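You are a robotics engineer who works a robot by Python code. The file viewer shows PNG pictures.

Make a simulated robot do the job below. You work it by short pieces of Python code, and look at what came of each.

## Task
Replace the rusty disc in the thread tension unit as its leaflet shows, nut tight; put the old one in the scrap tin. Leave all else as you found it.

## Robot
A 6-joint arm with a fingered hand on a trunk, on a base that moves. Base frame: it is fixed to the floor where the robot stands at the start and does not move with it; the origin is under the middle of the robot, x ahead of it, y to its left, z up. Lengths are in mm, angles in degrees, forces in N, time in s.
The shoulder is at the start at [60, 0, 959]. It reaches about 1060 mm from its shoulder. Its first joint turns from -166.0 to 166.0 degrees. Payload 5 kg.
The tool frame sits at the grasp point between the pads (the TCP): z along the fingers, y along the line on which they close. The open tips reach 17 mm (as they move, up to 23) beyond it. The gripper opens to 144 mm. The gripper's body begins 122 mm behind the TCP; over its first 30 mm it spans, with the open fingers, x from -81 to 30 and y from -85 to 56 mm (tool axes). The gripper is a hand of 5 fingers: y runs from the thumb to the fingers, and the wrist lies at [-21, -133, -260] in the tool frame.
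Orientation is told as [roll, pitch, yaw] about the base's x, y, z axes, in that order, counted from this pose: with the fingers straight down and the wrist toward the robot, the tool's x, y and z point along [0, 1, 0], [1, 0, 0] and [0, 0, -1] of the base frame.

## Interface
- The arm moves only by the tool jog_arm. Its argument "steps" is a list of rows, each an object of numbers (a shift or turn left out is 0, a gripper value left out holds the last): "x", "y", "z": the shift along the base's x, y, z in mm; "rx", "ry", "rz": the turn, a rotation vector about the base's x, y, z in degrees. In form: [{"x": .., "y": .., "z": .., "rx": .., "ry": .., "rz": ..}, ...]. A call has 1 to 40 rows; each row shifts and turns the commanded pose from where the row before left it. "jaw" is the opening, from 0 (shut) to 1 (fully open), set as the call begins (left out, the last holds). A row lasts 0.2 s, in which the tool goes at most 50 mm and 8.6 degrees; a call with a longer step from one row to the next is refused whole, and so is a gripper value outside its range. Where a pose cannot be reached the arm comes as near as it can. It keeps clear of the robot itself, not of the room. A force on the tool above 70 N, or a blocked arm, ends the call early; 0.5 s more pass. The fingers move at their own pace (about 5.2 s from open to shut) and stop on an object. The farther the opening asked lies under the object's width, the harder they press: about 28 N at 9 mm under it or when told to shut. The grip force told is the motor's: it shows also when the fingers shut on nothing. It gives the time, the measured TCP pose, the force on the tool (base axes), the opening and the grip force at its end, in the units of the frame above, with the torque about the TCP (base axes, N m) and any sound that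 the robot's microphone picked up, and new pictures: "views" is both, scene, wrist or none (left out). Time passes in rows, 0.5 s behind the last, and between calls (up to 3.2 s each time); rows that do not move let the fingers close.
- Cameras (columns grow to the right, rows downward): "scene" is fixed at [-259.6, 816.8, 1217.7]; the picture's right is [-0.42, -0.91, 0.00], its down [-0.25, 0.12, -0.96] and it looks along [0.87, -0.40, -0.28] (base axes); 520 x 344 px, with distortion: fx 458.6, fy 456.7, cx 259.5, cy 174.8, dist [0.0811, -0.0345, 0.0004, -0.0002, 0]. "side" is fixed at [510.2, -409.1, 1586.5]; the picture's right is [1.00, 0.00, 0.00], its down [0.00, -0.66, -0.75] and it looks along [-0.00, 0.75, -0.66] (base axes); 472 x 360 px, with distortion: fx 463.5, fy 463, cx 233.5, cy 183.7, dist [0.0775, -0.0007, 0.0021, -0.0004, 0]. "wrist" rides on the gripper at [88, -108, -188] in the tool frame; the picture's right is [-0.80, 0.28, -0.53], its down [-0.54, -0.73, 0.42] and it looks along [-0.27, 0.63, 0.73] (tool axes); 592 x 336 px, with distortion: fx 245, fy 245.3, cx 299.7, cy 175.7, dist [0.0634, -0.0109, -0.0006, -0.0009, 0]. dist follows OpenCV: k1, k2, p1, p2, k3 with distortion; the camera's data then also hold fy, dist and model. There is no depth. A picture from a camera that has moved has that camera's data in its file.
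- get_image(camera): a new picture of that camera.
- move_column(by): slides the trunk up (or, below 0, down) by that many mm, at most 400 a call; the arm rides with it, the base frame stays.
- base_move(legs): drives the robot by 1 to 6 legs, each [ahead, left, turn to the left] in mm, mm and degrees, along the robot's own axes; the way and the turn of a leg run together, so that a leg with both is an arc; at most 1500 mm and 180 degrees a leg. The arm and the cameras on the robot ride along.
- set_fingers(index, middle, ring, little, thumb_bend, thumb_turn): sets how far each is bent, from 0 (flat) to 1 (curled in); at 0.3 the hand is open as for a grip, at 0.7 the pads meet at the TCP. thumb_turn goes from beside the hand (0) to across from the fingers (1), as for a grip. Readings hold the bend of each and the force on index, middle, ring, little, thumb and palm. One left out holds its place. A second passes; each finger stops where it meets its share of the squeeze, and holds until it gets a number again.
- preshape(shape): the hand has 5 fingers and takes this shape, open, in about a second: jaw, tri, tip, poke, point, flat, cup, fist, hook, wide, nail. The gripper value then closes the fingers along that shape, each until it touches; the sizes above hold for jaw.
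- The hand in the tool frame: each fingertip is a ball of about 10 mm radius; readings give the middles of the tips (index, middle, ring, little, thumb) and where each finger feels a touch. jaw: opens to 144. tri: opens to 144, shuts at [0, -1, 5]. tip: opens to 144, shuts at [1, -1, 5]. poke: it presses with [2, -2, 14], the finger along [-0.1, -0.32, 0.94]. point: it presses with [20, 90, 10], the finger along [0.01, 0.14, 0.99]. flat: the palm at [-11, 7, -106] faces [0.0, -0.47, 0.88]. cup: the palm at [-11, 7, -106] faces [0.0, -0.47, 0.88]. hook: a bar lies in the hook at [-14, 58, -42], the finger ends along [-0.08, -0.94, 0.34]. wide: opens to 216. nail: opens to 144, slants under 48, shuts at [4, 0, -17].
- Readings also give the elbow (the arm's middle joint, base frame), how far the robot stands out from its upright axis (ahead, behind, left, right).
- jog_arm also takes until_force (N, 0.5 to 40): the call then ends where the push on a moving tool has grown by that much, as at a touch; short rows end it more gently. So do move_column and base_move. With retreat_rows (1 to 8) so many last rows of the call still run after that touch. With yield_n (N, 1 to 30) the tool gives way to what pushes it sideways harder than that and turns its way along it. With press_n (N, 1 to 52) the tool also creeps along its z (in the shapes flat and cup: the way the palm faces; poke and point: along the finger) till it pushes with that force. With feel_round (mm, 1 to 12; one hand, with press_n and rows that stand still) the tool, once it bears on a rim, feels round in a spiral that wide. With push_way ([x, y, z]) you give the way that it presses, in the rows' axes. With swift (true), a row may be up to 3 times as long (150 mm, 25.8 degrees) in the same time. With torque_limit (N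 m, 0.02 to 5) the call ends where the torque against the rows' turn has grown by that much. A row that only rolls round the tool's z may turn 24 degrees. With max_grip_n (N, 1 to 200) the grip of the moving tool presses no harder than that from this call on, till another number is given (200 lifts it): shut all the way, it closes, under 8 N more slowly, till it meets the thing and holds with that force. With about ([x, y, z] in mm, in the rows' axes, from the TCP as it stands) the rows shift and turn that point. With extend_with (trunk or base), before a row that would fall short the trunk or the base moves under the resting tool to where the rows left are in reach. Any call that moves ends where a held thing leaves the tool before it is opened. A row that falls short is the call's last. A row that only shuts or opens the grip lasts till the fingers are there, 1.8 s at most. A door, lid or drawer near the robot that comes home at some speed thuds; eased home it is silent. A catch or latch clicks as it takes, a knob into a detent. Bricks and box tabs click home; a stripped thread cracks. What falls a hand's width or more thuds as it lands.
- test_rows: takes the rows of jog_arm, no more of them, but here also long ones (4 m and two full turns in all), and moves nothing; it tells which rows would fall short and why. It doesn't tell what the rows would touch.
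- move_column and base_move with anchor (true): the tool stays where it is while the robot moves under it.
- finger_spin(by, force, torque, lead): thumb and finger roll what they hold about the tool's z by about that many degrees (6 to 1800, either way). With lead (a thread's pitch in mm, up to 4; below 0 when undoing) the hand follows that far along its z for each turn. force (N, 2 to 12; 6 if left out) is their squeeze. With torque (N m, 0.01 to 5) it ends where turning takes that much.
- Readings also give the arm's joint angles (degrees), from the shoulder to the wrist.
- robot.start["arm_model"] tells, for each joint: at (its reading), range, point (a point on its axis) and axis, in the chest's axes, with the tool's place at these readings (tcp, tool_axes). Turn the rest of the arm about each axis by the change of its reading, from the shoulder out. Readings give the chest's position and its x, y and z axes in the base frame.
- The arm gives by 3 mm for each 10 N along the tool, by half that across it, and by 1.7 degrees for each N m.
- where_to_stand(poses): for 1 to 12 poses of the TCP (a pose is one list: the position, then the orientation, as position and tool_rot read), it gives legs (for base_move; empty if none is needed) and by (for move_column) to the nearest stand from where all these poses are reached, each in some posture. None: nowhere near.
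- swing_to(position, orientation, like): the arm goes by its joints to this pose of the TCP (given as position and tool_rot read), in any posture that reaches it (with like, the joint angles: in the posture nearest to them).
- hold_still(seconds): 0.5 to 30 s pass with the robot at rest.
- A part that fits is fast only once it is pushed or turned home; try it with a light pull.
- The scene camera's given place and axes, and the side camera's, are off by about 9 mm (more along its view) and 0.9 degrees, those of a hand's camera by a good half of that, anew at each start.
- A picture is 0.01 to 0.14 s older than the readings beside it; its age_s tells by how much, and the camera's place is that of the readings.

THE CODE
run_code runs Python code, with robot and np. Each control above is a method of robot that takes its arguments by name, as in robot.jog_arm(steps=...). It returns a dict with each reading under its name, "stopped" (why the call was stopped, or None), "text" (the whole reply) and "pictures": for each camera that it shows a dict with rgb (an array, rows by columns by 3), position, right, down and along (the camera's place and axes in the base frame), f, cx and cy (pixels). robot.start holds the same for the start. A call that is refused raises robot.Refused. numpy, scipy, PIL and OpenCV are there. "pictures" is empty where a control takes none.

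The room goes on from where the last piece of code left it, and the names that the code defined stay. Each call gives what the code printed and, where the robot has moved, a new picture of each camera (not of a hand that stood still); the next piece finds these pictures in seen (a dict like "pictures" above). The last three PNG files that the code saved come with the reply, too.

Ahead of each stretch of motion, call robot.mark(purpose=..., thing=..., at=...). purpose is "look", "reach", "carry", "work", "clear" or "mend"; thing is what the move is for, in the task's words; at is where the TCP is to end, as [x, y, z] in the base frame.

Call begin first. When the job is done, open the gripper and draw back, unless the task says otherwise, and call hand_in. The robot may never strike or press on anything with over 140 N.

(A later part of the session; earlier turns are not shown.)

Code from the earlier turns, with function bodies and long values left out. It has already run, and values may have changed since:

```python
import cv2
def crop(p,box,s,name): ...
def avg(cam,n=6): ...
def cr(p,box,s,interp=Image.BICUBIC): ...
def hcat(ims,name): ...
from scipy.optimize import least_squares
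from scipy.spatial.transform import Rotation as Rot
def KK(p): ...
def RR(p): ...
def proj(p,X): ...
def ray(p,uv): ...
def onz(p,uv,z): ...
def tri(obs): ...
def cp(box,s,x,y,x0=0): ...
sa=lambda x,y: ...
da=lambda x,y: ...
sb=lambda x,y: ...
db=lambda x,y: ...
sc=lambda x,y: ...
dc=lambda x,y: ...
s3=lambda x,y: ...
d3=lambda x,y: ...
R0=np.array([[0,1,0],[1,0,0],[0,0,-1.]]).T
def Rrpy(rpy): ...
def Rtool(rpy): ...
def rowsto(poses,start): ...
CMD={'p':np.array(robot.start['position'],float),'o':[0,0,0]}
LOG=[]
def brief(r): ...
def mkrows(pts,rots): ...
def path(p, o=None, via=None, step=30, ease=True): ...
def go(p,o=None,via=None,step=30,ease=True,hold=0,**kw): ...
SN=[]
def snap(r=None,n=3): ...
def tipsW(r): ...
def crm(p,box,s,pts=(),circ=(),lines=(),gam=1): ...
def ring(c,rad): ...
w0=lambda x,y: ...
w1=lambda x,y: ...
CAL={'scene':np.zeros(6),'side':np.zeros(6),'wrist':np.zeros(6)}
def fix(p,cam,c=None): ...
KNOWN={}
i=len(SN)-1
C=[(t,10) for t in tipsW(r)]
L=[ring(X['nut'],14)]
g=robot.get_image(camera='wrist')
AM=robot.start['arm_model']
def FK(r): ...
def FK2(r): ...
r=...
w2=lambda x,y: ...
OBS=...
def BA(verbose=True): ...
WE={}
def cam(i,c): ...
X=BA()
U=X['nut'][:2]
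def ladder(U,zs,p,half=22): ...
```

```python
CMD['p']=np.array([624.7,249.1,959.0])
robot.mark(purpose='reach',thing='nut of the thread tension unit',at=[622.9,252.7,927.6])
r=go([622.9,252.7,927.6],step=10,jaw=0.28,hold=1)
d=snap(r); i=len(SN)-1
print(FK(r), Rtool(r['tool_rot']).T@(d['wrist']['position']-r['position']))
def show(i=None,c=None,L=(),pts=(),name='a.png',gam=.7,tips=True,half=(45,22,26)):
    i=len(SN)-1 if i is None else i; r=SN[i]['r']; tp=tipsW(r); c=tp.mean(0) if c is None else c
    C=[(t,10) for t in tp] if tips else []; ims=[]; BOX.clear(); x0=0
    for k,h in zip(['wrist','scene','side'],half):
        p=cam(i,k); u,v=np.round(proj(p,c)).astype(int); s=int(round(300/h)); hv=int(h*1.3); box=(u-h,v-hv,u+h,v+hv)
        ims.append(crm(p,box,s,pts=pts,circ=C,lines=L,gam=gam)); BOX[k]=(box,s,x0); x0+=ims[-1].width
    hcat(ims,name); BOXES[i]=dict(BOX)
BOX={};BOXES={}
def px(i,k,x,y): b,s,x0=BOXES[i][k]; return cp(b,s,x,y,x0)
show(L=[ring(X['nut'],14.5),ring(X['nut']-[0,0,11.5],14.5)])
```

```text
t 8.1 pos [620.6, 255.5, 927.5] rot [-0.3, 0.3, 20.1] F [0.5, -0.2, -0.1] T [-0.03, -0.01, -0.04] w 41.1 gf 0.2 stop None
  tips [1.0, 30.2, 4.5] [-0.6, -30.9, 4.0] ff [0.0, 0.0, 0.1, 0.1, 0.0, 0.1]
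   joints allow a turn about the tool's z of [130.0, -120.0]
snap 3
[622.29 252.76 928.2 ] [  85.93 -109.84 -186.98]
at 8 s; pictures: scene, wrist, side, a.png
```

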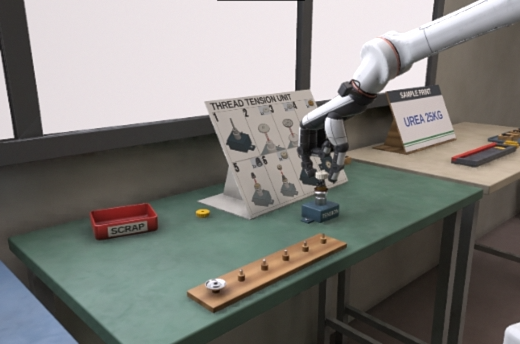

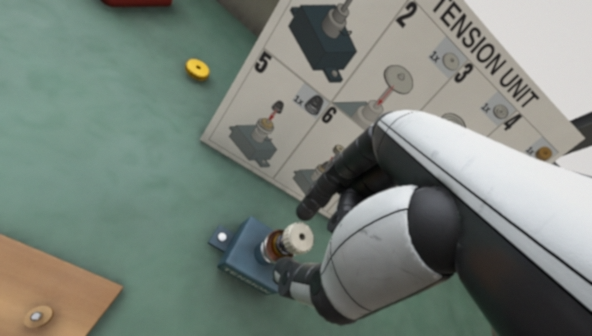

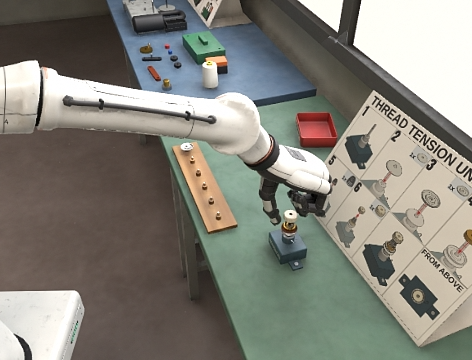

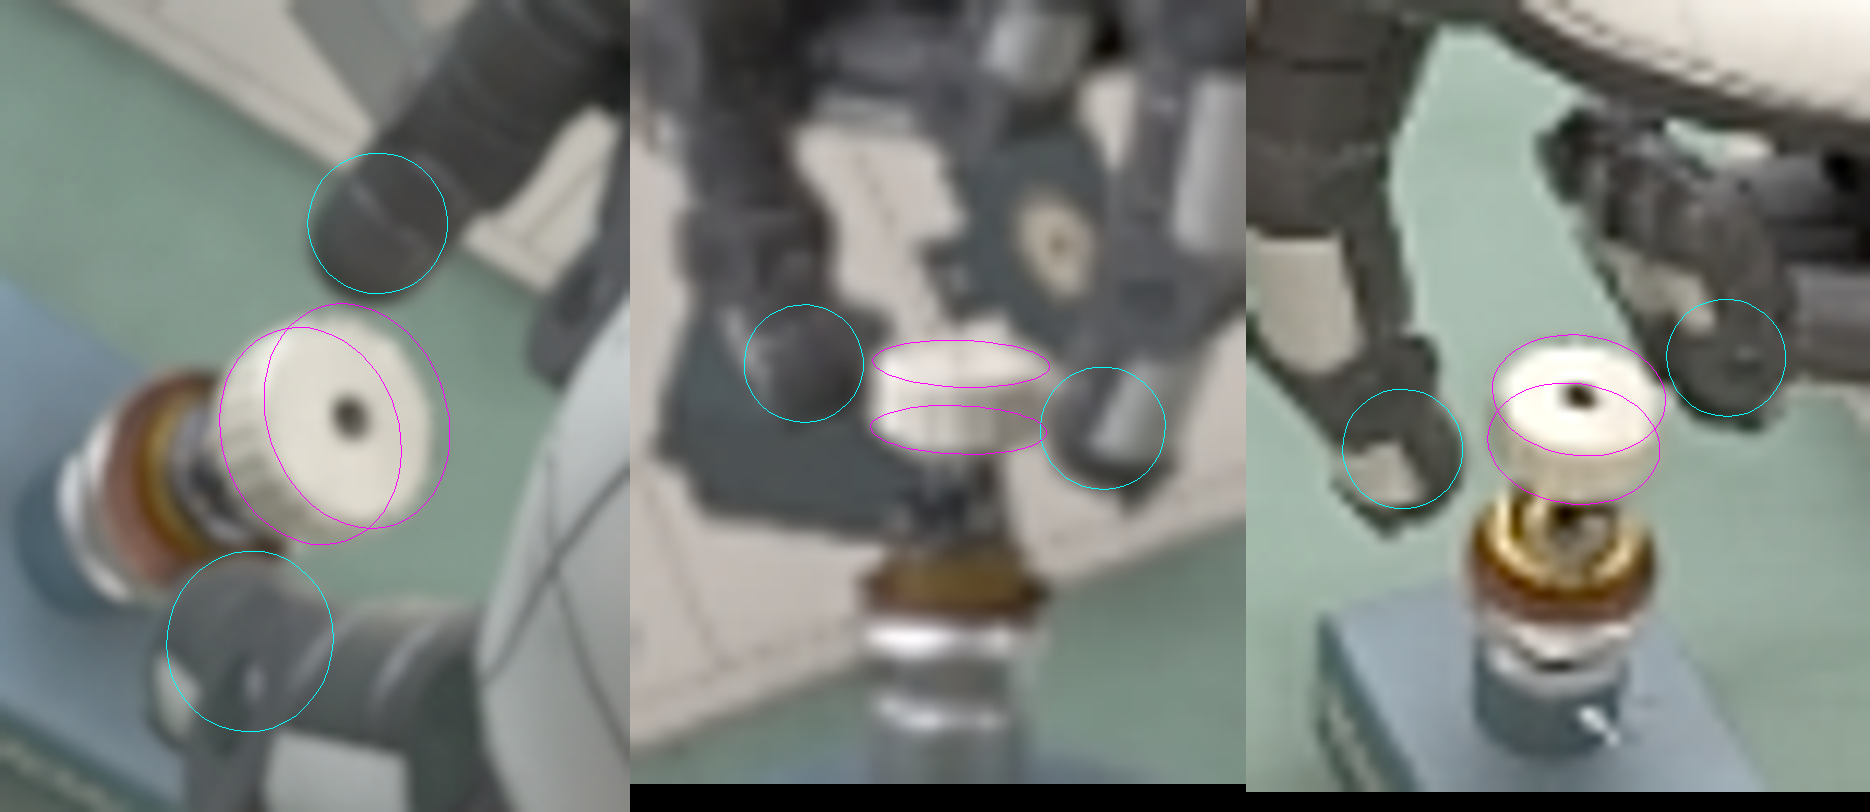

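```python
def meanrot(Rs): return Rot.from_matrix(np.array(Rs)).mean().as_matrix()
def update_mount():
    global MT,MR,FKB
    FKB=np.mean([FK2(r)[0]-r['position'] for r in [robot.start]+LOG],0)
    Rs=[meanrot([FK2(d['r'])[1],Rtool(d['r']['tool_rot'])]) for d in SN]
    MR=meanrot([RR(d['wrist'])@R for d,R in zip(SN,Rs)])
    MT=np.mean([R.T@(d['wrist']['position']-(FK2(d['r'])[0]-FKB)) for d,R in zip(SN,Rs)],0)
update_mount(); print(FKB,MT)
for d in SN:
    r=d['r']; p,R=FK2(r); print(np.array(r['position']),p-FKB,d['wrist']['position']-R@MT, d['wrist']['position']-RR(d['wrist']).T@MR@MT)
def toolcam(i):
    q=dict(SN[i]['wrist']); q['position']=MT.copy(); q['right'],q['down'],q['along']=MR; return fix(q,'wrist')
for z in (-2,-1,0): print(onz(toolcam(3),px(3,'wrist',349,416),z))
crm(cam(3,'wrist'),(10,260,130,336),10,pts=X.values()).save('a.png')
crm(cam(3,'wrist'),(175,50,325,305),5,pts=X.values()).save('b.png')
T=np.array(SN[3]['r']['fingertips'])[[0,4]]
crm(toolcam(3),(260,190,330,295),11,circ=[(T[0],9.5),(T[1],10.5)],gam=.6).save('c.png')
```

```text
[ 0.47 -1.52  1.1 ] [  87.32 -109.58 -187.51]
[ 144.6  403.1 1125.4] [ 143.87  403.64 1126.16] [ 144.63  403.49 1126.95] [ 144.59  403.55 1126.9 ]
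[ 380.8  334.5 1020.3] [ 380.4   335.1  1020.56] [ 381.51  334.92 1019.79] [ 381.21  334.6  1019.69]
[624.9 249.3 959.4] [624.8  249.37 958.77] [624.11 249.35 959.05] [624.39 249.19 959.29]
[620.6 255.5 927.5] [621.83 254.28 927.11] [620.95 254.68 926.92] [620.66 254.69 926.72]
[-0.61 -1.25 -2.  ]
[-1.1  -0.71 -1.  ]
[-1.59 -0.16  0.  ]
at 8 s; pictures: a.png, b.png, c.png
```

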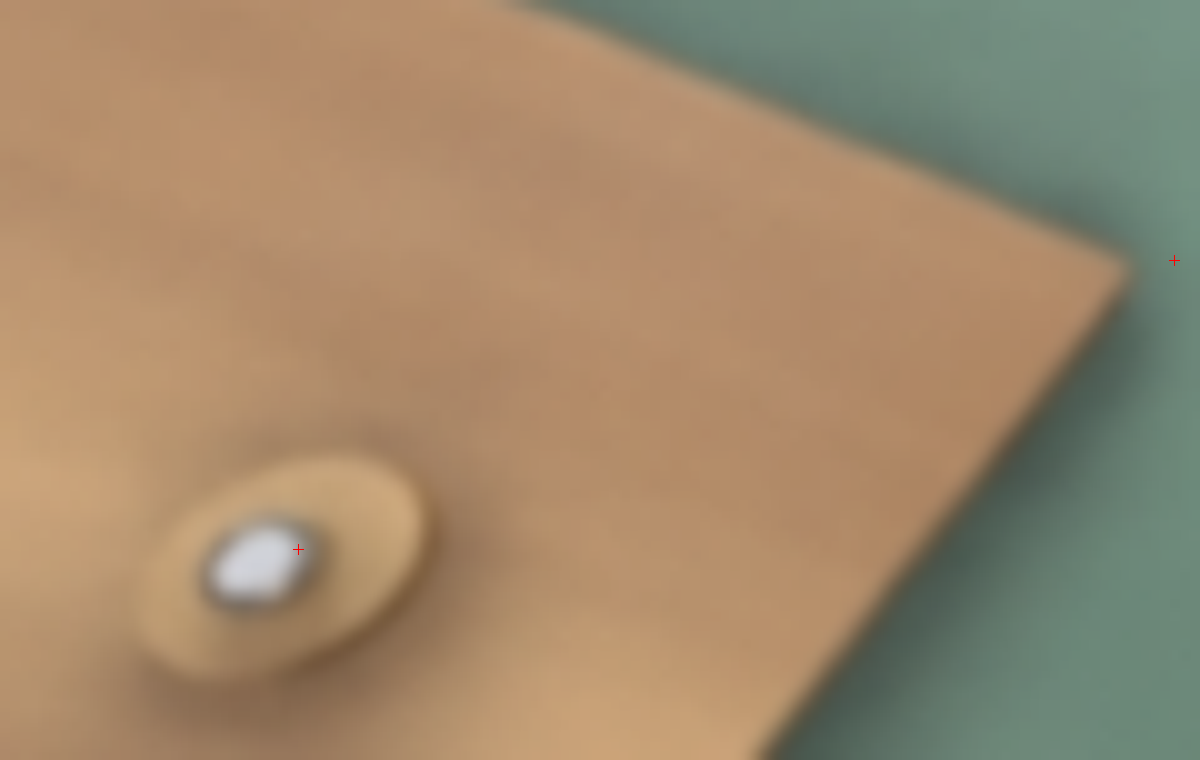

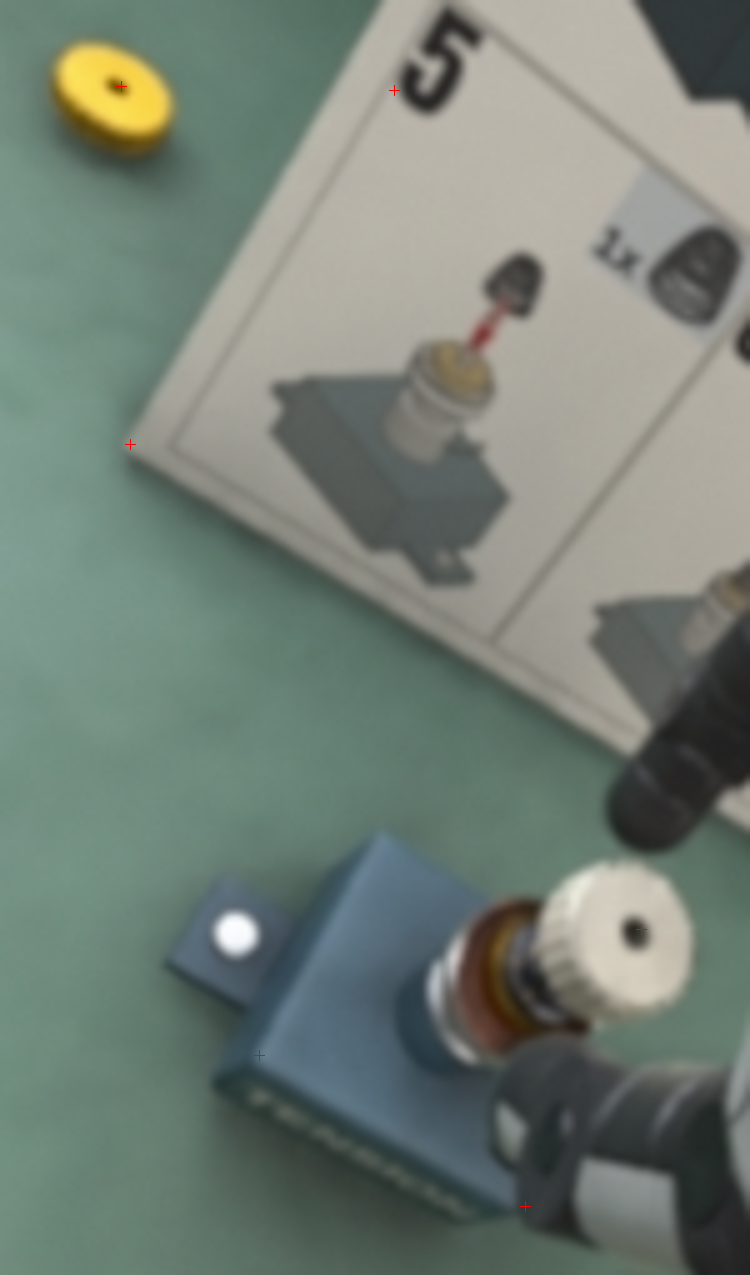

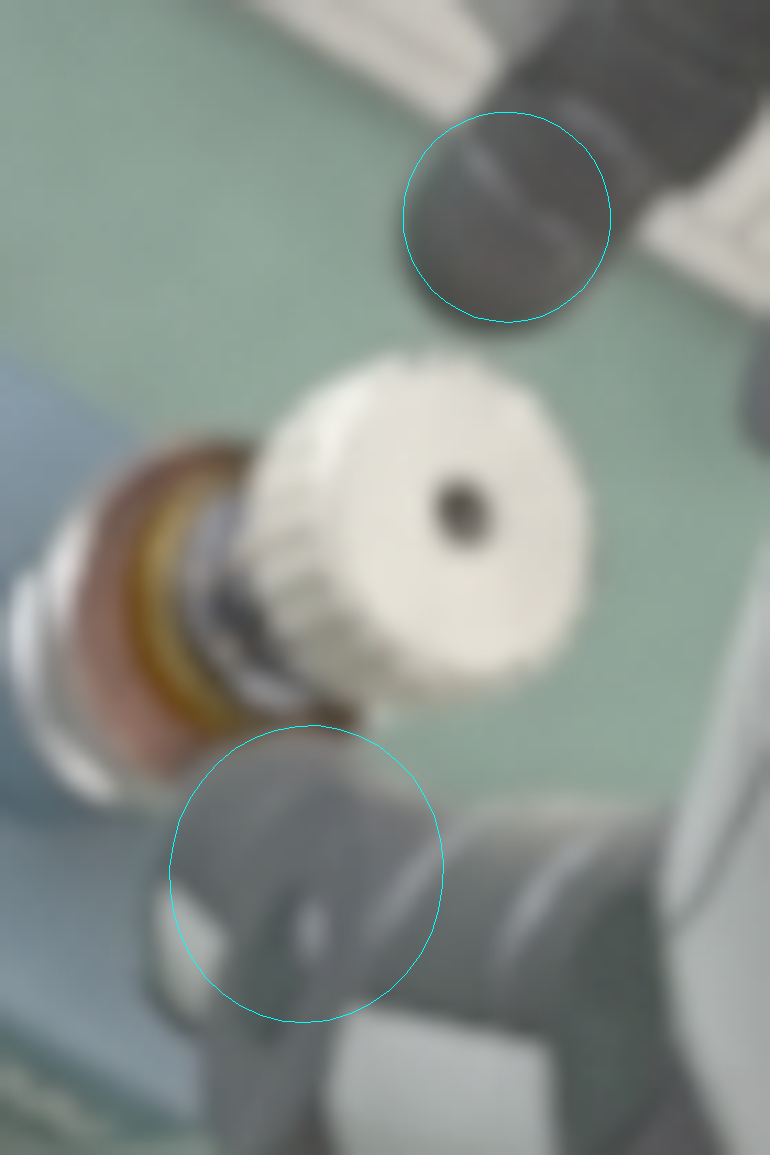

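```python
w3=lambda x,y:cp((175,50),5,x,y)
OBS+=[(3,'wrist','p5',cp((10,260),10,257,563),.4),(3,'wrist','bFR',cp((10,260),10,1142,264),.5),(3,'wrist','yel',w3(117,86),.4),(3,'wrist','leafBL',w3(123,447),.6),
(3,'wrist','nut',cp((260,190),11,462,513),.3),(3,'wrist','scr',w3(236,933),.25),(2,'wrist','scr',w2(224,906),.25),(0,'scene','scr',sa(135,712),.7),(0,'wrist','scr',w0(982,272),.7),
(3,'wrist','#0',cp((260,190),11,503,228),.5),(3,'wrist','#1',cp((260,190),11,288,872),1.),
(3,'scene','#0',px(3,'scene',805,368),.6),(3,'scene','#1',px(3,'scene',1104,432),.6),(3,'side','#1',px(3,'side',1404,458),.6),(3,'side','#0',px(3,'side',1727,365),.6)]
TP={}
def pose0(r):
    p,R=FK2(r); return .6*(p-FKB)+.4*np.array(r['position']), meanrot([R,Rtool(r['tool_rot'])])
def wcam(i,pose,c=None):
    q=dict(SN[i]['wrist']); q['position']=pose[0]+pose[1]@MT; q['right'],q['down'],q['along']=MR@pose[1].T; return fix(q,'wrist',c)
def pose(i): return TP.get(i) or pose0(SN[i]['r'])
def cam(i,c): return wcam(i,pose(i)) if c=='wrist' else fix(SN[i][c],c)
def tipsP(i,ps=None):
    ps=ps or pose(i); return ps[0]+np.array(SN[i]['r']['fingertips'])[[0,4]]@ps[1].T
def BA(verbose=True):
    names=sorted({o[2] for o in OBS if o[2][0]!='#'})
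    X0=[X[n] if n in X else tri([(cam(o[0],o[1]),o[3]) for o in OBS if o[2]==n])[0] for n in names]
    cams=['scene','side','wrist']; ws=sorted({o[0] for o in OBS if o[1]=='wrist' or o[2][0]=='#'}); n0=18+3*len(names)
    P0={i:pose0(SN[i]['r']) for i in ws}
    grp={}
    for o in OBS: grp.setdefault((o[0],o[1]),[]).append(o)
    def res(x,split=False):
        c={k:x[6*i:6*i+6] for i,k in enumerate(cams)}; X=dict(zip(names,x[18:n0].reshape(-1,3))); out=[]
        E=dict(zip(ws,x[n0:].reshape(-1,6))); PS={i:(P0[i][0]+E[i][:3],cv2.Rodrigues(np.radians(E[i][3:]))[0]@P0[i][1]) for i in ws}
        for (i,k),os_ in grp.items():
            cc=wcam(i,PS[i],c[k]) if k=='wrist' else fix(SN[i][k],k,c[k])
            Y=[tipsP(i,PS[i])[int(o[2][1])] if o[2][0]=='#' else X[o[2]] for o in os_]
            out.append(((proj(cc,Y)-np.array([o[3] for o in os_]))/np.array([[o[4]] for o in os_])).ravel())
        if split: return np.concatenate(out).reshape(-1,2),c,X,E,PS
        for k in cams:
            f=.6 if k=='wrist' else 1
            out.append(c[k]/(f*np.array([6,6,10,.6,.6,.6])))
        for e in E.values(): out.append(e/np.array([.6,.6,.6,.12,.12,.12]))
        pg=np.array([X['p%d'%i] for i in range(1,6)])
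        out.append((pg[:,2]-pg[:,2].mean())/.1); out.append(np.diff(pg,2,axis=0).ravel()/.1); out.append([(np.linalg.norm(pg[0]-pg[4])-220)/.3])
        b=np.array([X[k][2] for k in ['bNL','bFL','bNR','bFR']]); out.append((b-b.mean())/.2)
        out.append([(X['leafBL'][2]-X['leafBR'][2])/.5,(X['leafTL'][2]-X['leafTR'][2])/.5])
        for n,(v,s) in KNOWN.items(): out.append((X[n]-v)/s)
        return np.concatenate(out)
    s=least_squares(res,np.r_[np.concatenate([CAL[k] for k in cams]),np.ravel(X0),np.zeros(6*len(ws))],loss='soft_l1',f_scale=2,x_scale='jac',max_nfev=25)
    out,c,Xn,E,PS=res(s.x,True); CAL.update(c); TP.update(PS)
    if verbose:
        for k in cams: print(k,c[k])
        for i in ws: print(i,PS[i][0],E[i])
        for j,n in enumerate(names):
            if n[0] not in 'blu': print(n,Xn[n])
        for o,e in zip([o for g in grp.values() for o in g],out):
            if np.abs(e).max()>1.5: print('  res',o[:3],e*o[4])
    return Xn
X=BA()
print('tips',tipsP(3),'nut in tool',pose(3)[1].T@(X['nut']-pose(3)[0]))
def show(i=None,c=None,L=(),pts=(),name='a.png',gam=.7,tips=True,half=(45,22,26)):
    i=len(SN)-1 if i is None else i; tp=tipsP(i); c=tp.mean(0) if c is None else c
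    C=[(t,10) for t in tp] if tips else []; ims=[]; BOX.clear(); x0=0
    for k,h in zip(['wrist','scene','side'],half):
        p=cam(i,k); u,v=np.round(proj(p,c)).astype(int); s=int(round(300/h)); hv=int(h*1.3); box=(u-h,v-hv,u+h,v+hv)
        ims.append(crm(p,box,s,pts=pts,circ=C,lines=L,gam=gam)); BOX[k]=(box,s,x0); x0+=ims[-1].width
    hcat(ims,name); BOXES[i]=dict(BOX)
show(L=[ring(X['nut'],14.5),ring(X['nut']-[0,0,11.5],14.5)])
```

```text
scene [ 6.47 -1.79  7.87 -0.11  0.2  -0.11]
side [-1.51  4.88 -6.35 -0.18 -0.05 -0.26]
wrist [ 0.23 -7.02  4.56 -0.06  0.08  0.62]
0 [ 144.24  403.53 1125.98] [ 0.08  0.11  0.13  0.06 -0.01 -0.06]
1 [ 380.44  334.87 1020.33] [-0.12  0.01 -0.13 -0.11  0.    0.05]
2 [624.45 249.49 959.19] [-0.39  0.15  0.16  0.01  0.05  0.  ]
3 [621.78 254.62 927.11] [ 0.44 -0.15 -0.15 -0.   -0.04  0.02]
new [379.94 598.73 846.06]
nut [622.29 253.08 928.29]
p1 [398.84 547.14 848.57]
p2 [417.07 495.23 848.57]
p3 [435.3  443.33 848.57]
p4 [453.51 391.44 848.57]
p5 [471.72 339.54 848.57]
scr [607.43 297.97 825.36]
yel [739.32 507.32 832.85]
  res (0, 'scene', 'bFR') [-0.87 -0.29]
  res (0, 'side', 'leafBL') [ 0.32 -0.92]
  res (0, 'wrist', 'bFR') [-0.8   0.47]
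  res (0, 'wrist', 'leafBL') [0.29 0.83]
tips [[649.78 265.93 922.49]
 [592.96 243.4  923.23]] nut in tool [-1.63 -0.06 -1.18]
at 8 s; pictures: a.png
```

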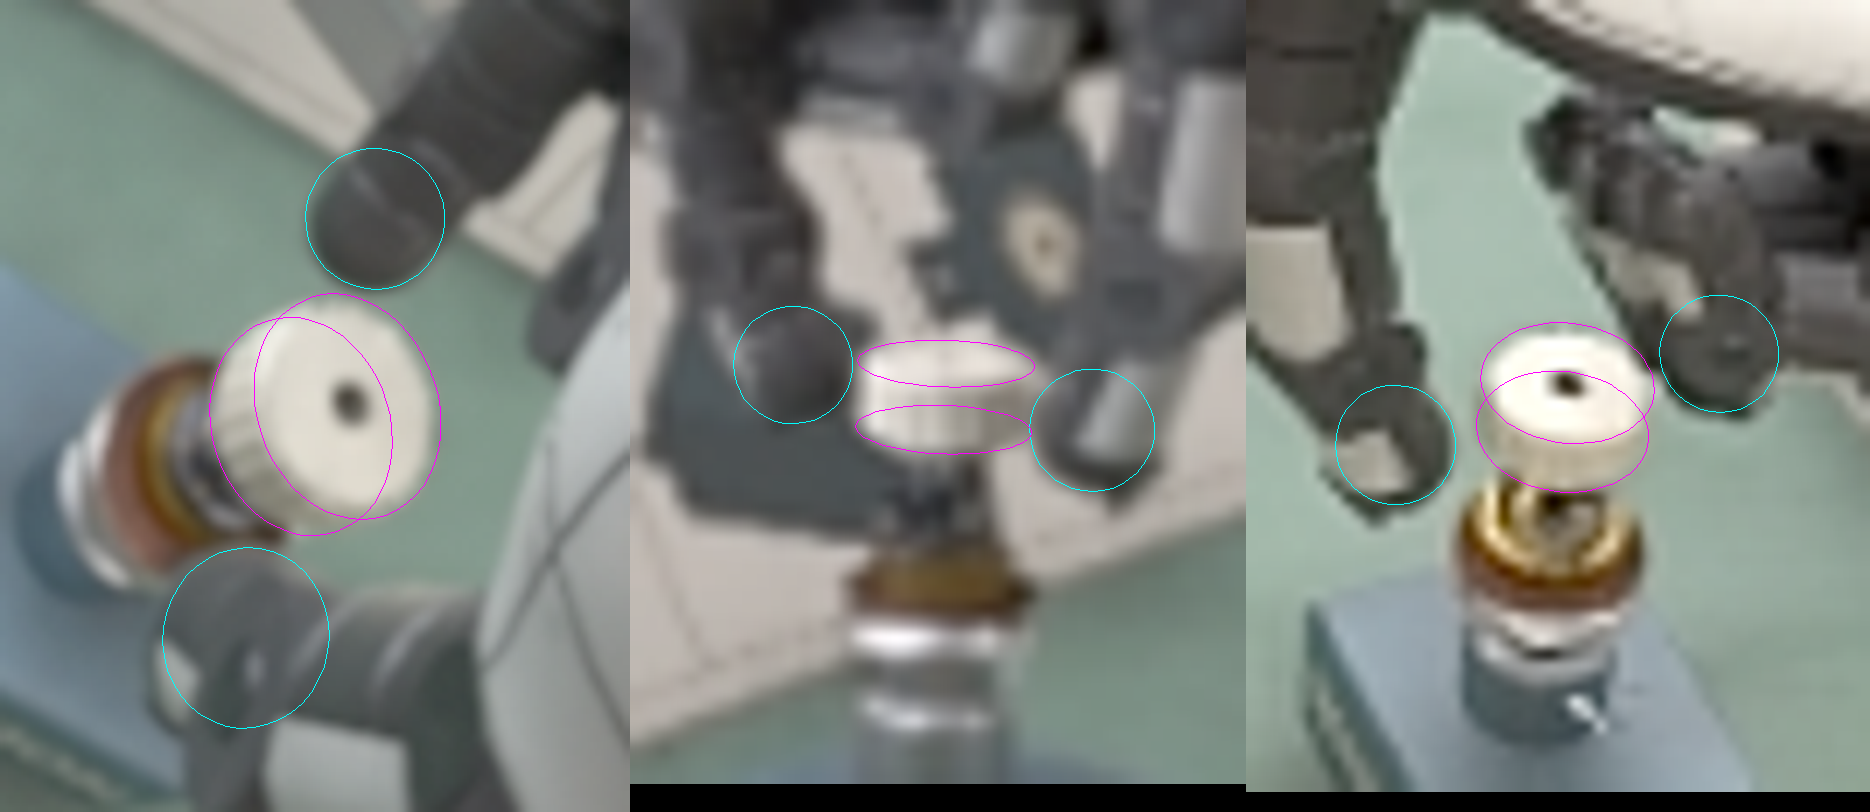

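```python
CMD['p']=pose(3)[0].copy()
tgt=CMD['p']+[0.9,-1.6,0.2]
robot.mark(purpose='reach',thing='nut of the thread tension unit',at=tgt.tolist())
r=go(tgt,jaw=0,max_grip_n=6,hold=3)
d=snap(r); i=len(SN)-1; print(pose(i)[0],tipsP(i))
show(L=[ring(X['nut'],14.5),ring(X['nut']-[0,0,11.5],14.5)])
```

```text
t 10.1 pos [624.0, 253.1, 927.1] rot [-0.3, 0.3, 20.1] F [0.6, -0.6, -0.7] T [0.01, -0.03, 0.01] w 25.8 gf 6.3 stop None
  tips [0.3, 21.9, 5.0] [0.5, -23.1, 4.1] ff [4.5, 0.1, 0.0, 0.0, 4.5, 0.0]
   mean force [0.08, -0.56, 0.47]
   touch [[1.2, 14.2, 5.7], None, None, None, [0.2, -14.0, 3.9]]
   joints allow a turn about the tool's z of [130.0, -120.0]
snap 4
[623.25 253.3  927.12] [[643.7  261.1  922.03]
 [601.38 245.79 923.11]]
at 10 s; pictures: scene, wrist, side, a.png
```

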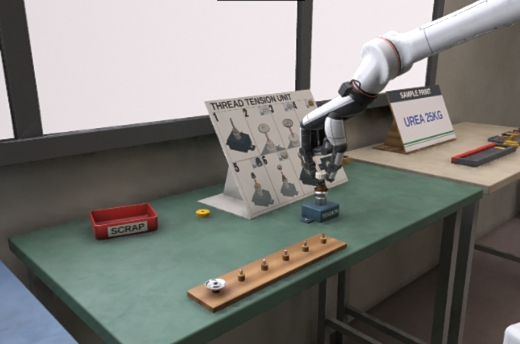

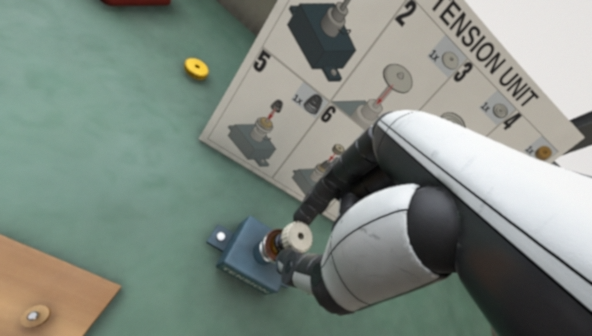

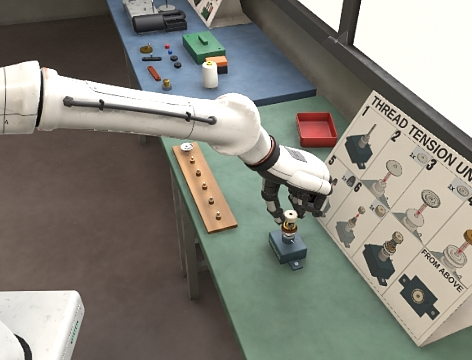

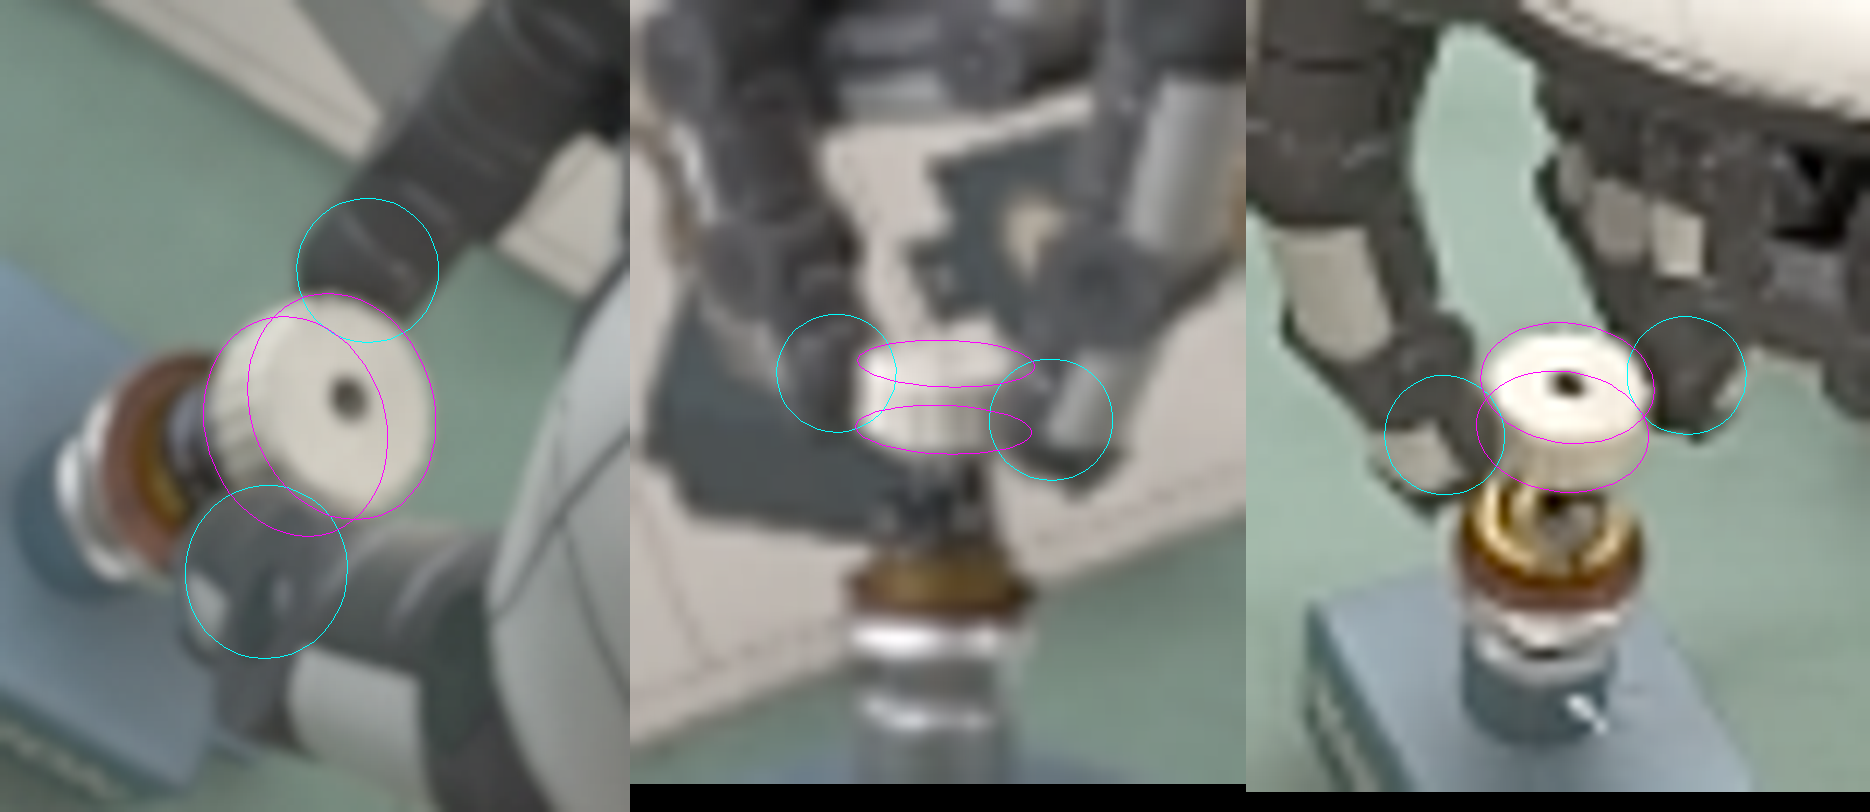

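```python
robot.mark(purpose='work',thing='nut of the thread tension unit',at=[622.7,253.1,929])
r=robot.finger_spin(by=-360,force=8,lead=-1.0); LOG.append(r); print(r['text'])
d=snap(r); i=len(SN)-1; print(pose(i)[0],tipsP(i))
show(L=[ring(X['nut'],14.1),ring(X['nut']-[0,0,11.5],14.1)])
```

```text
clock: 48.2
position: [622.5, 251.1, 929.2]
tool_rot: [-0.2, -0.1, 19.9]
contact_force: [0.0, 1.1, -0.1]
mean force: [0.04, 0.18, -0.12]
torque: [-0.01, -0.01, 0.01]
gripper_width: 31.8
finger_force: 0.1
shape: tip
bend: [0.6, 0.95, 0.97, 0.97, 0.61, 1.0]
finger forces: [0.0, 0.0, 0.0, 0.0, 0.0, 0.0]
fingertips: [[0.1, 26.0, 6.1], [-11.7, -5.0, -71.3], [-36.3, -8.8, -82.9], [-51.3, -11.3, -89.3], [-0.3, -28.6, 4.0]]
joint angles: [-22.7, 7.3, 0.0, 104.2, -12.7, 36.3, -4.4]
elbow: [139.3, 30.1, 1302.4]
trunk travel left (down, up): [-368.0, 222.0]
robot x, y, heading: [0.6, 0.8, 0.2]
stands out: [690.0, 319.0, 319.0, 319.0]
chest position: [1.3, 1.1, 958.6]
chest axes: [[1.0, 0.0, -0.0009], [0.0, 1.0, -0.001], [0.0009, 0.001, 1.0]]
fingers rolled: -360.0
strokes: 4
snap 5
[622.95 251.57 929.23] [[647.37 260.53 923.2 ]
 [596.18 241.52 925.15]]
at 48 s; pictures: scene, wrist, side, a.png
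```

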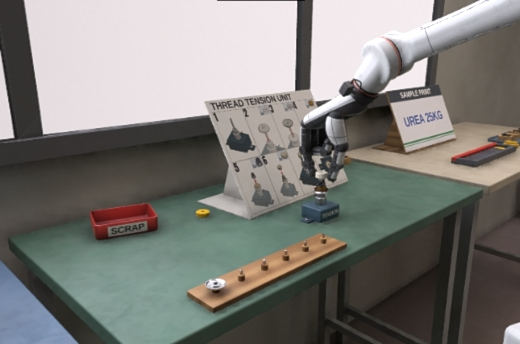

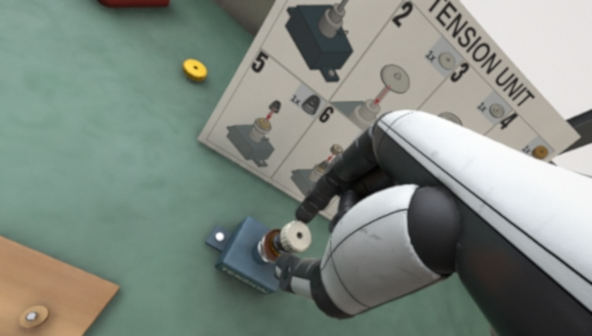

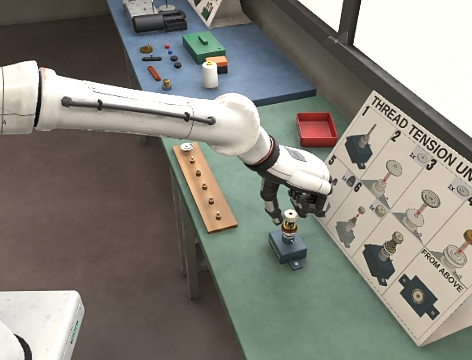

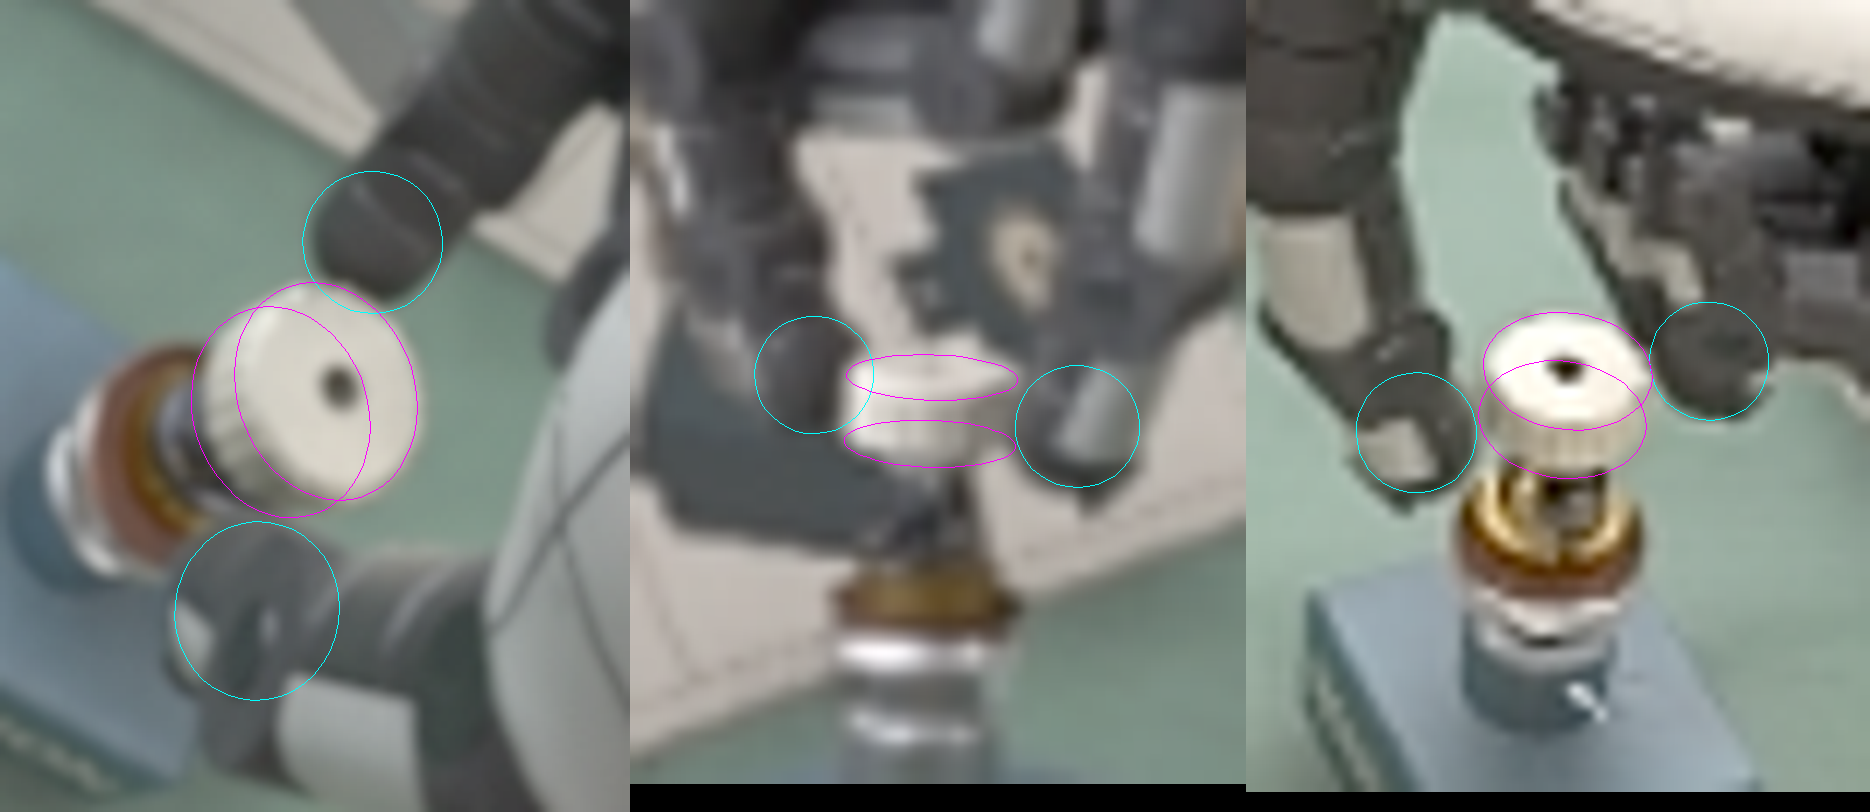

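```python
from scipy.ndimage import map_coordinates, gaussian_filter
def rays(p,uv):
    n=cv2.undistortPointsIter(np.array(uv,float).reshape(-1,1,2),KK(p),np.array(p['dist'],float),None,None,(3,50,1e-9))[:,0]
    return np.c_[n,np.ones(len(n))]@RR(p)
def samp(img,uv): return np.stack([map_coordinates(img[...,c],[uv[:,1],uv[:,0]],order=1,mode='nearest') for c in range(3)],1)
def match(pr,pc,Y,h=7,nrm=(0,0,1),srch=5):
    u0=proj(pc,Y); H,W=pc['rgb'].shape[:2]
    if not(h<u0[0]<W-h and h<u0[1]<H-h): return None
    g=np.stack(np.meshgrid(np.arange(-h,h+1),np.arange(-h,h+1)),-1).reshape(-1,2)+u0
    dd=rays(pc,g); nrm=np.array(nrm,float); t=((Y-pc['position'])@nrm)/(dd@nrm); Q=pc['position']+dd*t[:,None]
    ur=proj(pr,Q)
    if ur.min()<0 or ur[:,0].max()>W-1 or ur[:,1].max()>H-1: return None
    A=samp(gaussian_filter(pr['rgb'].astype(float),(.6,.6,0)),ur); A=A-A.mean(0); A/=np.linalg.norm(A)
    I=gaussian_filter(pc['rgb'].astype(float),(.6,.6,0))
    def f(s):
        B=samp(I,g+s);B=B-B.mean(0);return (B/np.linalg.norm(B)-A).ravel()
    c=min([(np.sum(f(np.array([a,b]))**2),a,b) for a in range(-srch,srch+1) for b in range(-srch,srch+1)])
    s=least_squares(f,np.array(c[1:],float)+.01,diff_step=None)
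    return u0+s.x,1-s.cost
LM=['p1','p2','p3','p4','p5','bFR','bNR','bFL','bNL','yel','leafBL','scr']
def obs_uv(i,n):
    for o in OBS:
        if o[:3]==(i,'wrist',n): return o[3]
def locate(i=None,add=False,verbose=True,skip=()):
    i=len(SN)-1 if i is None else i; P0=pose0(SN[i]['r']); pc=wcam(i,P0); M=[]
    for n in LM:
        if n in skip: continue
        refs=[o[0] for o in OBS if o[1]=='wrist' and o[2]==n and o[0]!=i]
        if not refs or (X[n]-pc['position'])@pc['along']<50: continue
        j=min(refs,key=lambda j:np.linalg.norm(cam(j,'wrist')['position']-pc['position'])); pr=cam(j,'wrist')
        m=match(pr,pc,X[n])
        far=np.linalg.norm(pr['position']-pc['position'])
        if m and m[1]>.93: M.append((n,m[0],.15+far/250,m[1]))
    def ps(e): return (P0[0]+e[:3],cv2.Rodrigues(np.radians(e[3:]))[0]@P0[1])
    def f(e):
        c=wcam(i,ps(e)); return np.concatenate([(proj(c,X[n])-uv)/s for n,uv,s,_ in M]+[e/np.array([.6,.6,.6,.12,.12,.12])])
    s=least_squares(f,np.zeros(6),loss='soft_l1',f_scale=2); TP[i]=ps(s.x)
    if verbose: print('loc',i,TP[i][0],'rpy',Rot.from_matrix(TP[i][1]@R0.T).as_euler('xyz',degrees=True),'corr',s.x,{n:np.round(proj(cam(i,'wrist'),X[n])-uv,1).tolist() for n,uv,_,q in M},'mid',tipsP(i).mean(0))
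    CMD['p']=TP[i][0].copy() if i==len(SN)-1 else CMD['p']
    return TP[i]
locate(4);locate(5)
for i in (4,5):
    m=match(cam(3,'wrist'),cam(i,'wrist'),X['nut'],h=8); m2=match(cam(3,'side'),cam(i,'side'),X['nut'],h=4,srch=2)
    print(m,m2,tri([(cam(i,'wrist'),m[0]),(cam(i,'side'),m2[0])]))
hcat([crm(SN[i]['scene'],(305,165,337,205),16,gam=.7) for i in (3,4,5)],'a.png')
hcat([crm(SN[i]['side'],(273,203,305,245),16,gam=.9) for i in (3,4,5)],'b.png')
```

```text
loc 4 [622.53 253.16 926.77] rpy [-0.26  0.21 20.11] corr [-0.72 -0.14 -0.35 -0.   -0.01 -0.03] {'p5': [0.1, -0.1], 'bFR': [-0.4, 0.3], 'yel': [-0.1, -0.0], 'leafBL': [0.2, -0.0], 'scr': [0.0, -0.0]} mid [621.82 253.31 922.22]
loc 5 [622.5  252.09 928.54] rpy [-0.18 -0.13 19.97] corr [-0.45  0.52 -0.69 -0.01  0.02  0.01] {'p5': [0.1, -0.1], 'bFR': [-0.2, 0.2], 'yel': [-0.1, 0.0], 'leafBL': [0.2, -0.0], 'scr': [-0.0, -0.1]} mid [621.33 251.54 923.48]
(array([300.27, 235.44]), np.float64(0.9955877945404888)) (array([290.26, 213.35]), np.float64(0.9808913811934862)) (array([622.2 , 253.06, 928.36]), [array([ 0., -0.]), array([-0.,  0.])])
(array([299.06, 234.86]), np.float64(0.9920685423573691)) (array([290.21, 212.93]), np.float64(0.9867524240612201)) (array([621.98, 253.04, 929.55]), [array([ 0., -0.]), array([-0.,  0.])])
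at 48 s; pictures: a.png, b.png
```

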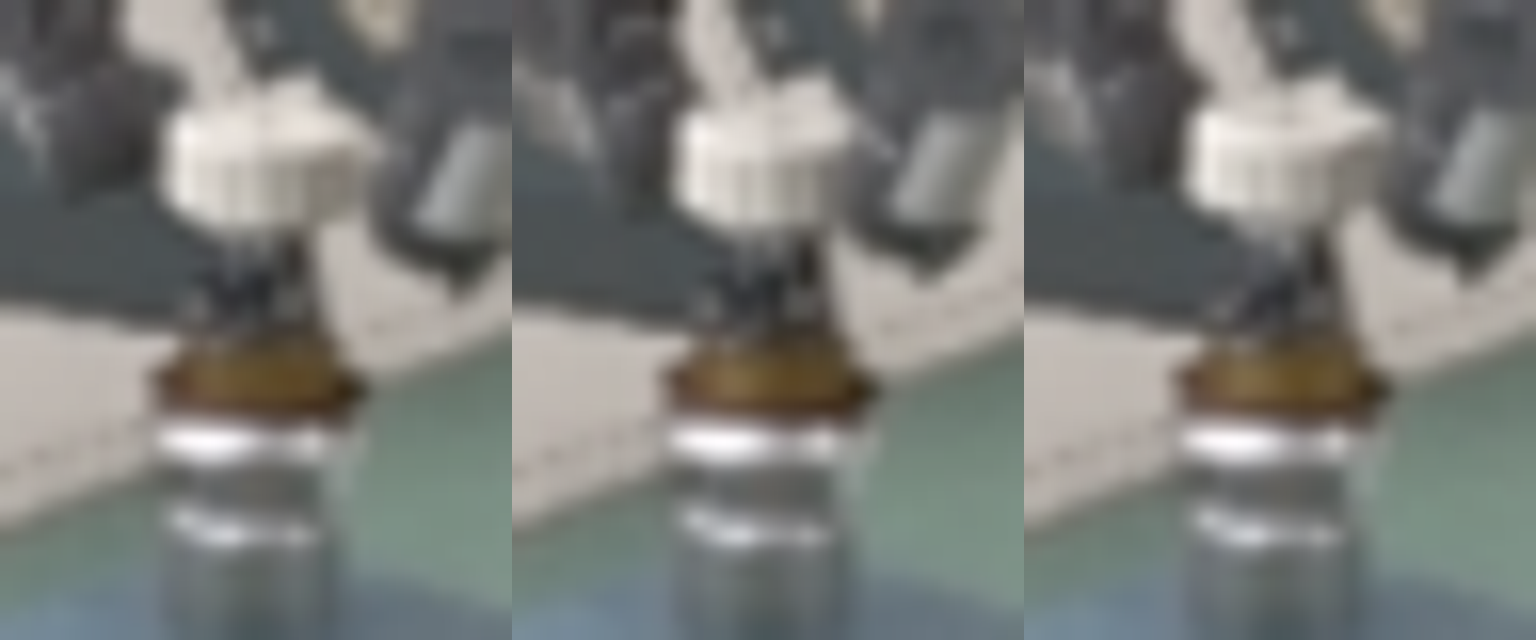

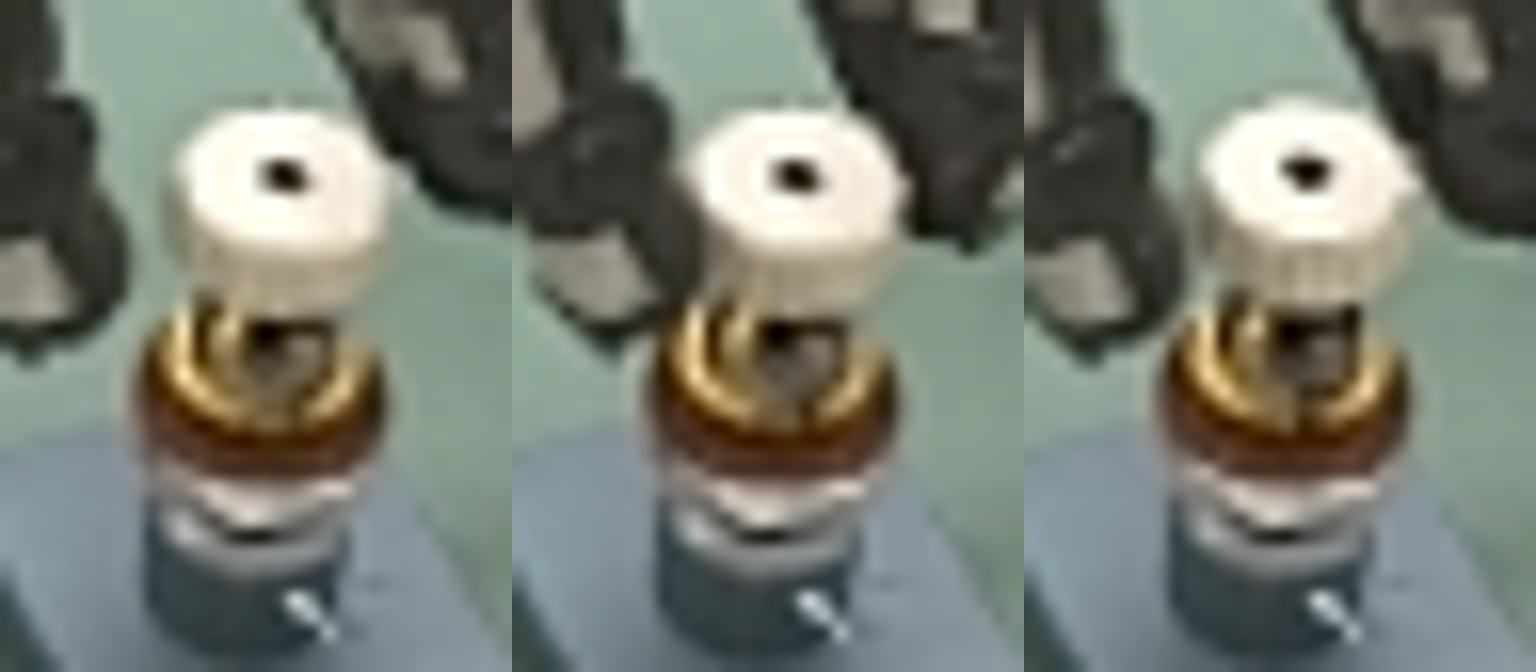

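```python
robot.mark(purpose='work',thing='nut of the thread tension unit',at=[622.5,252.5,931])
r=robot.finger_spin(by=-900,force=6,lead=-1.1); LOG.append(r); brief(r)
d=snap(r); i=len(SN)-1; locate()
def nutpos(i):
    m=match(cam(3,'wrist'),cam(i,'wrist'),X['nut'],h=8,srch=8); m2=match(cam(3,'side'),cam(i,'side'),X['nut'],h=4,srch=5)
    Y=tri([(cam(i,'wrist'),m[0]),(cam(i,'side'),m2[0])]); print('nut',Y,m[1],m2[1]); return Y[0]
N=nutpos(i)
show(L=[ring(N,14.1),ring(N-[0,0,11.5],14.1)])
```

```text
t 124.8 pos [622.6, 252.4, 932.5] rot [-1.0, -0.6, 120.1] F [0.6, 0.4, 0.2] T [0.02, -0.01, 0.0] w 30.5 gf 0.0 stop None
  tips [0.6, 26.2, 6.1] [-0.7, -26.8, 5.5] ff [0.0, 0.0, 0.0, 0.0, 0.0, 0.0]
   mean force [-0.07, -0.17, -0.25]
   fingers rolled -820.0
   strokes 6
snap 6
loc 6 [622.23 252.54 932.  ] rpy [ -1.    -0.63 120.12] corr [0. 0. 0. 0. 0. 0.] {} mid [622.48 252.41 926.2 ]
nut (array([622.51, 254.58, 930.7 ]), [array([0. , 0.1]), array([-0.,  0.])]) 0.9486944114434641 0.8153809467686169
at 125 s; pictures: scene, wrist, side, a.png
```

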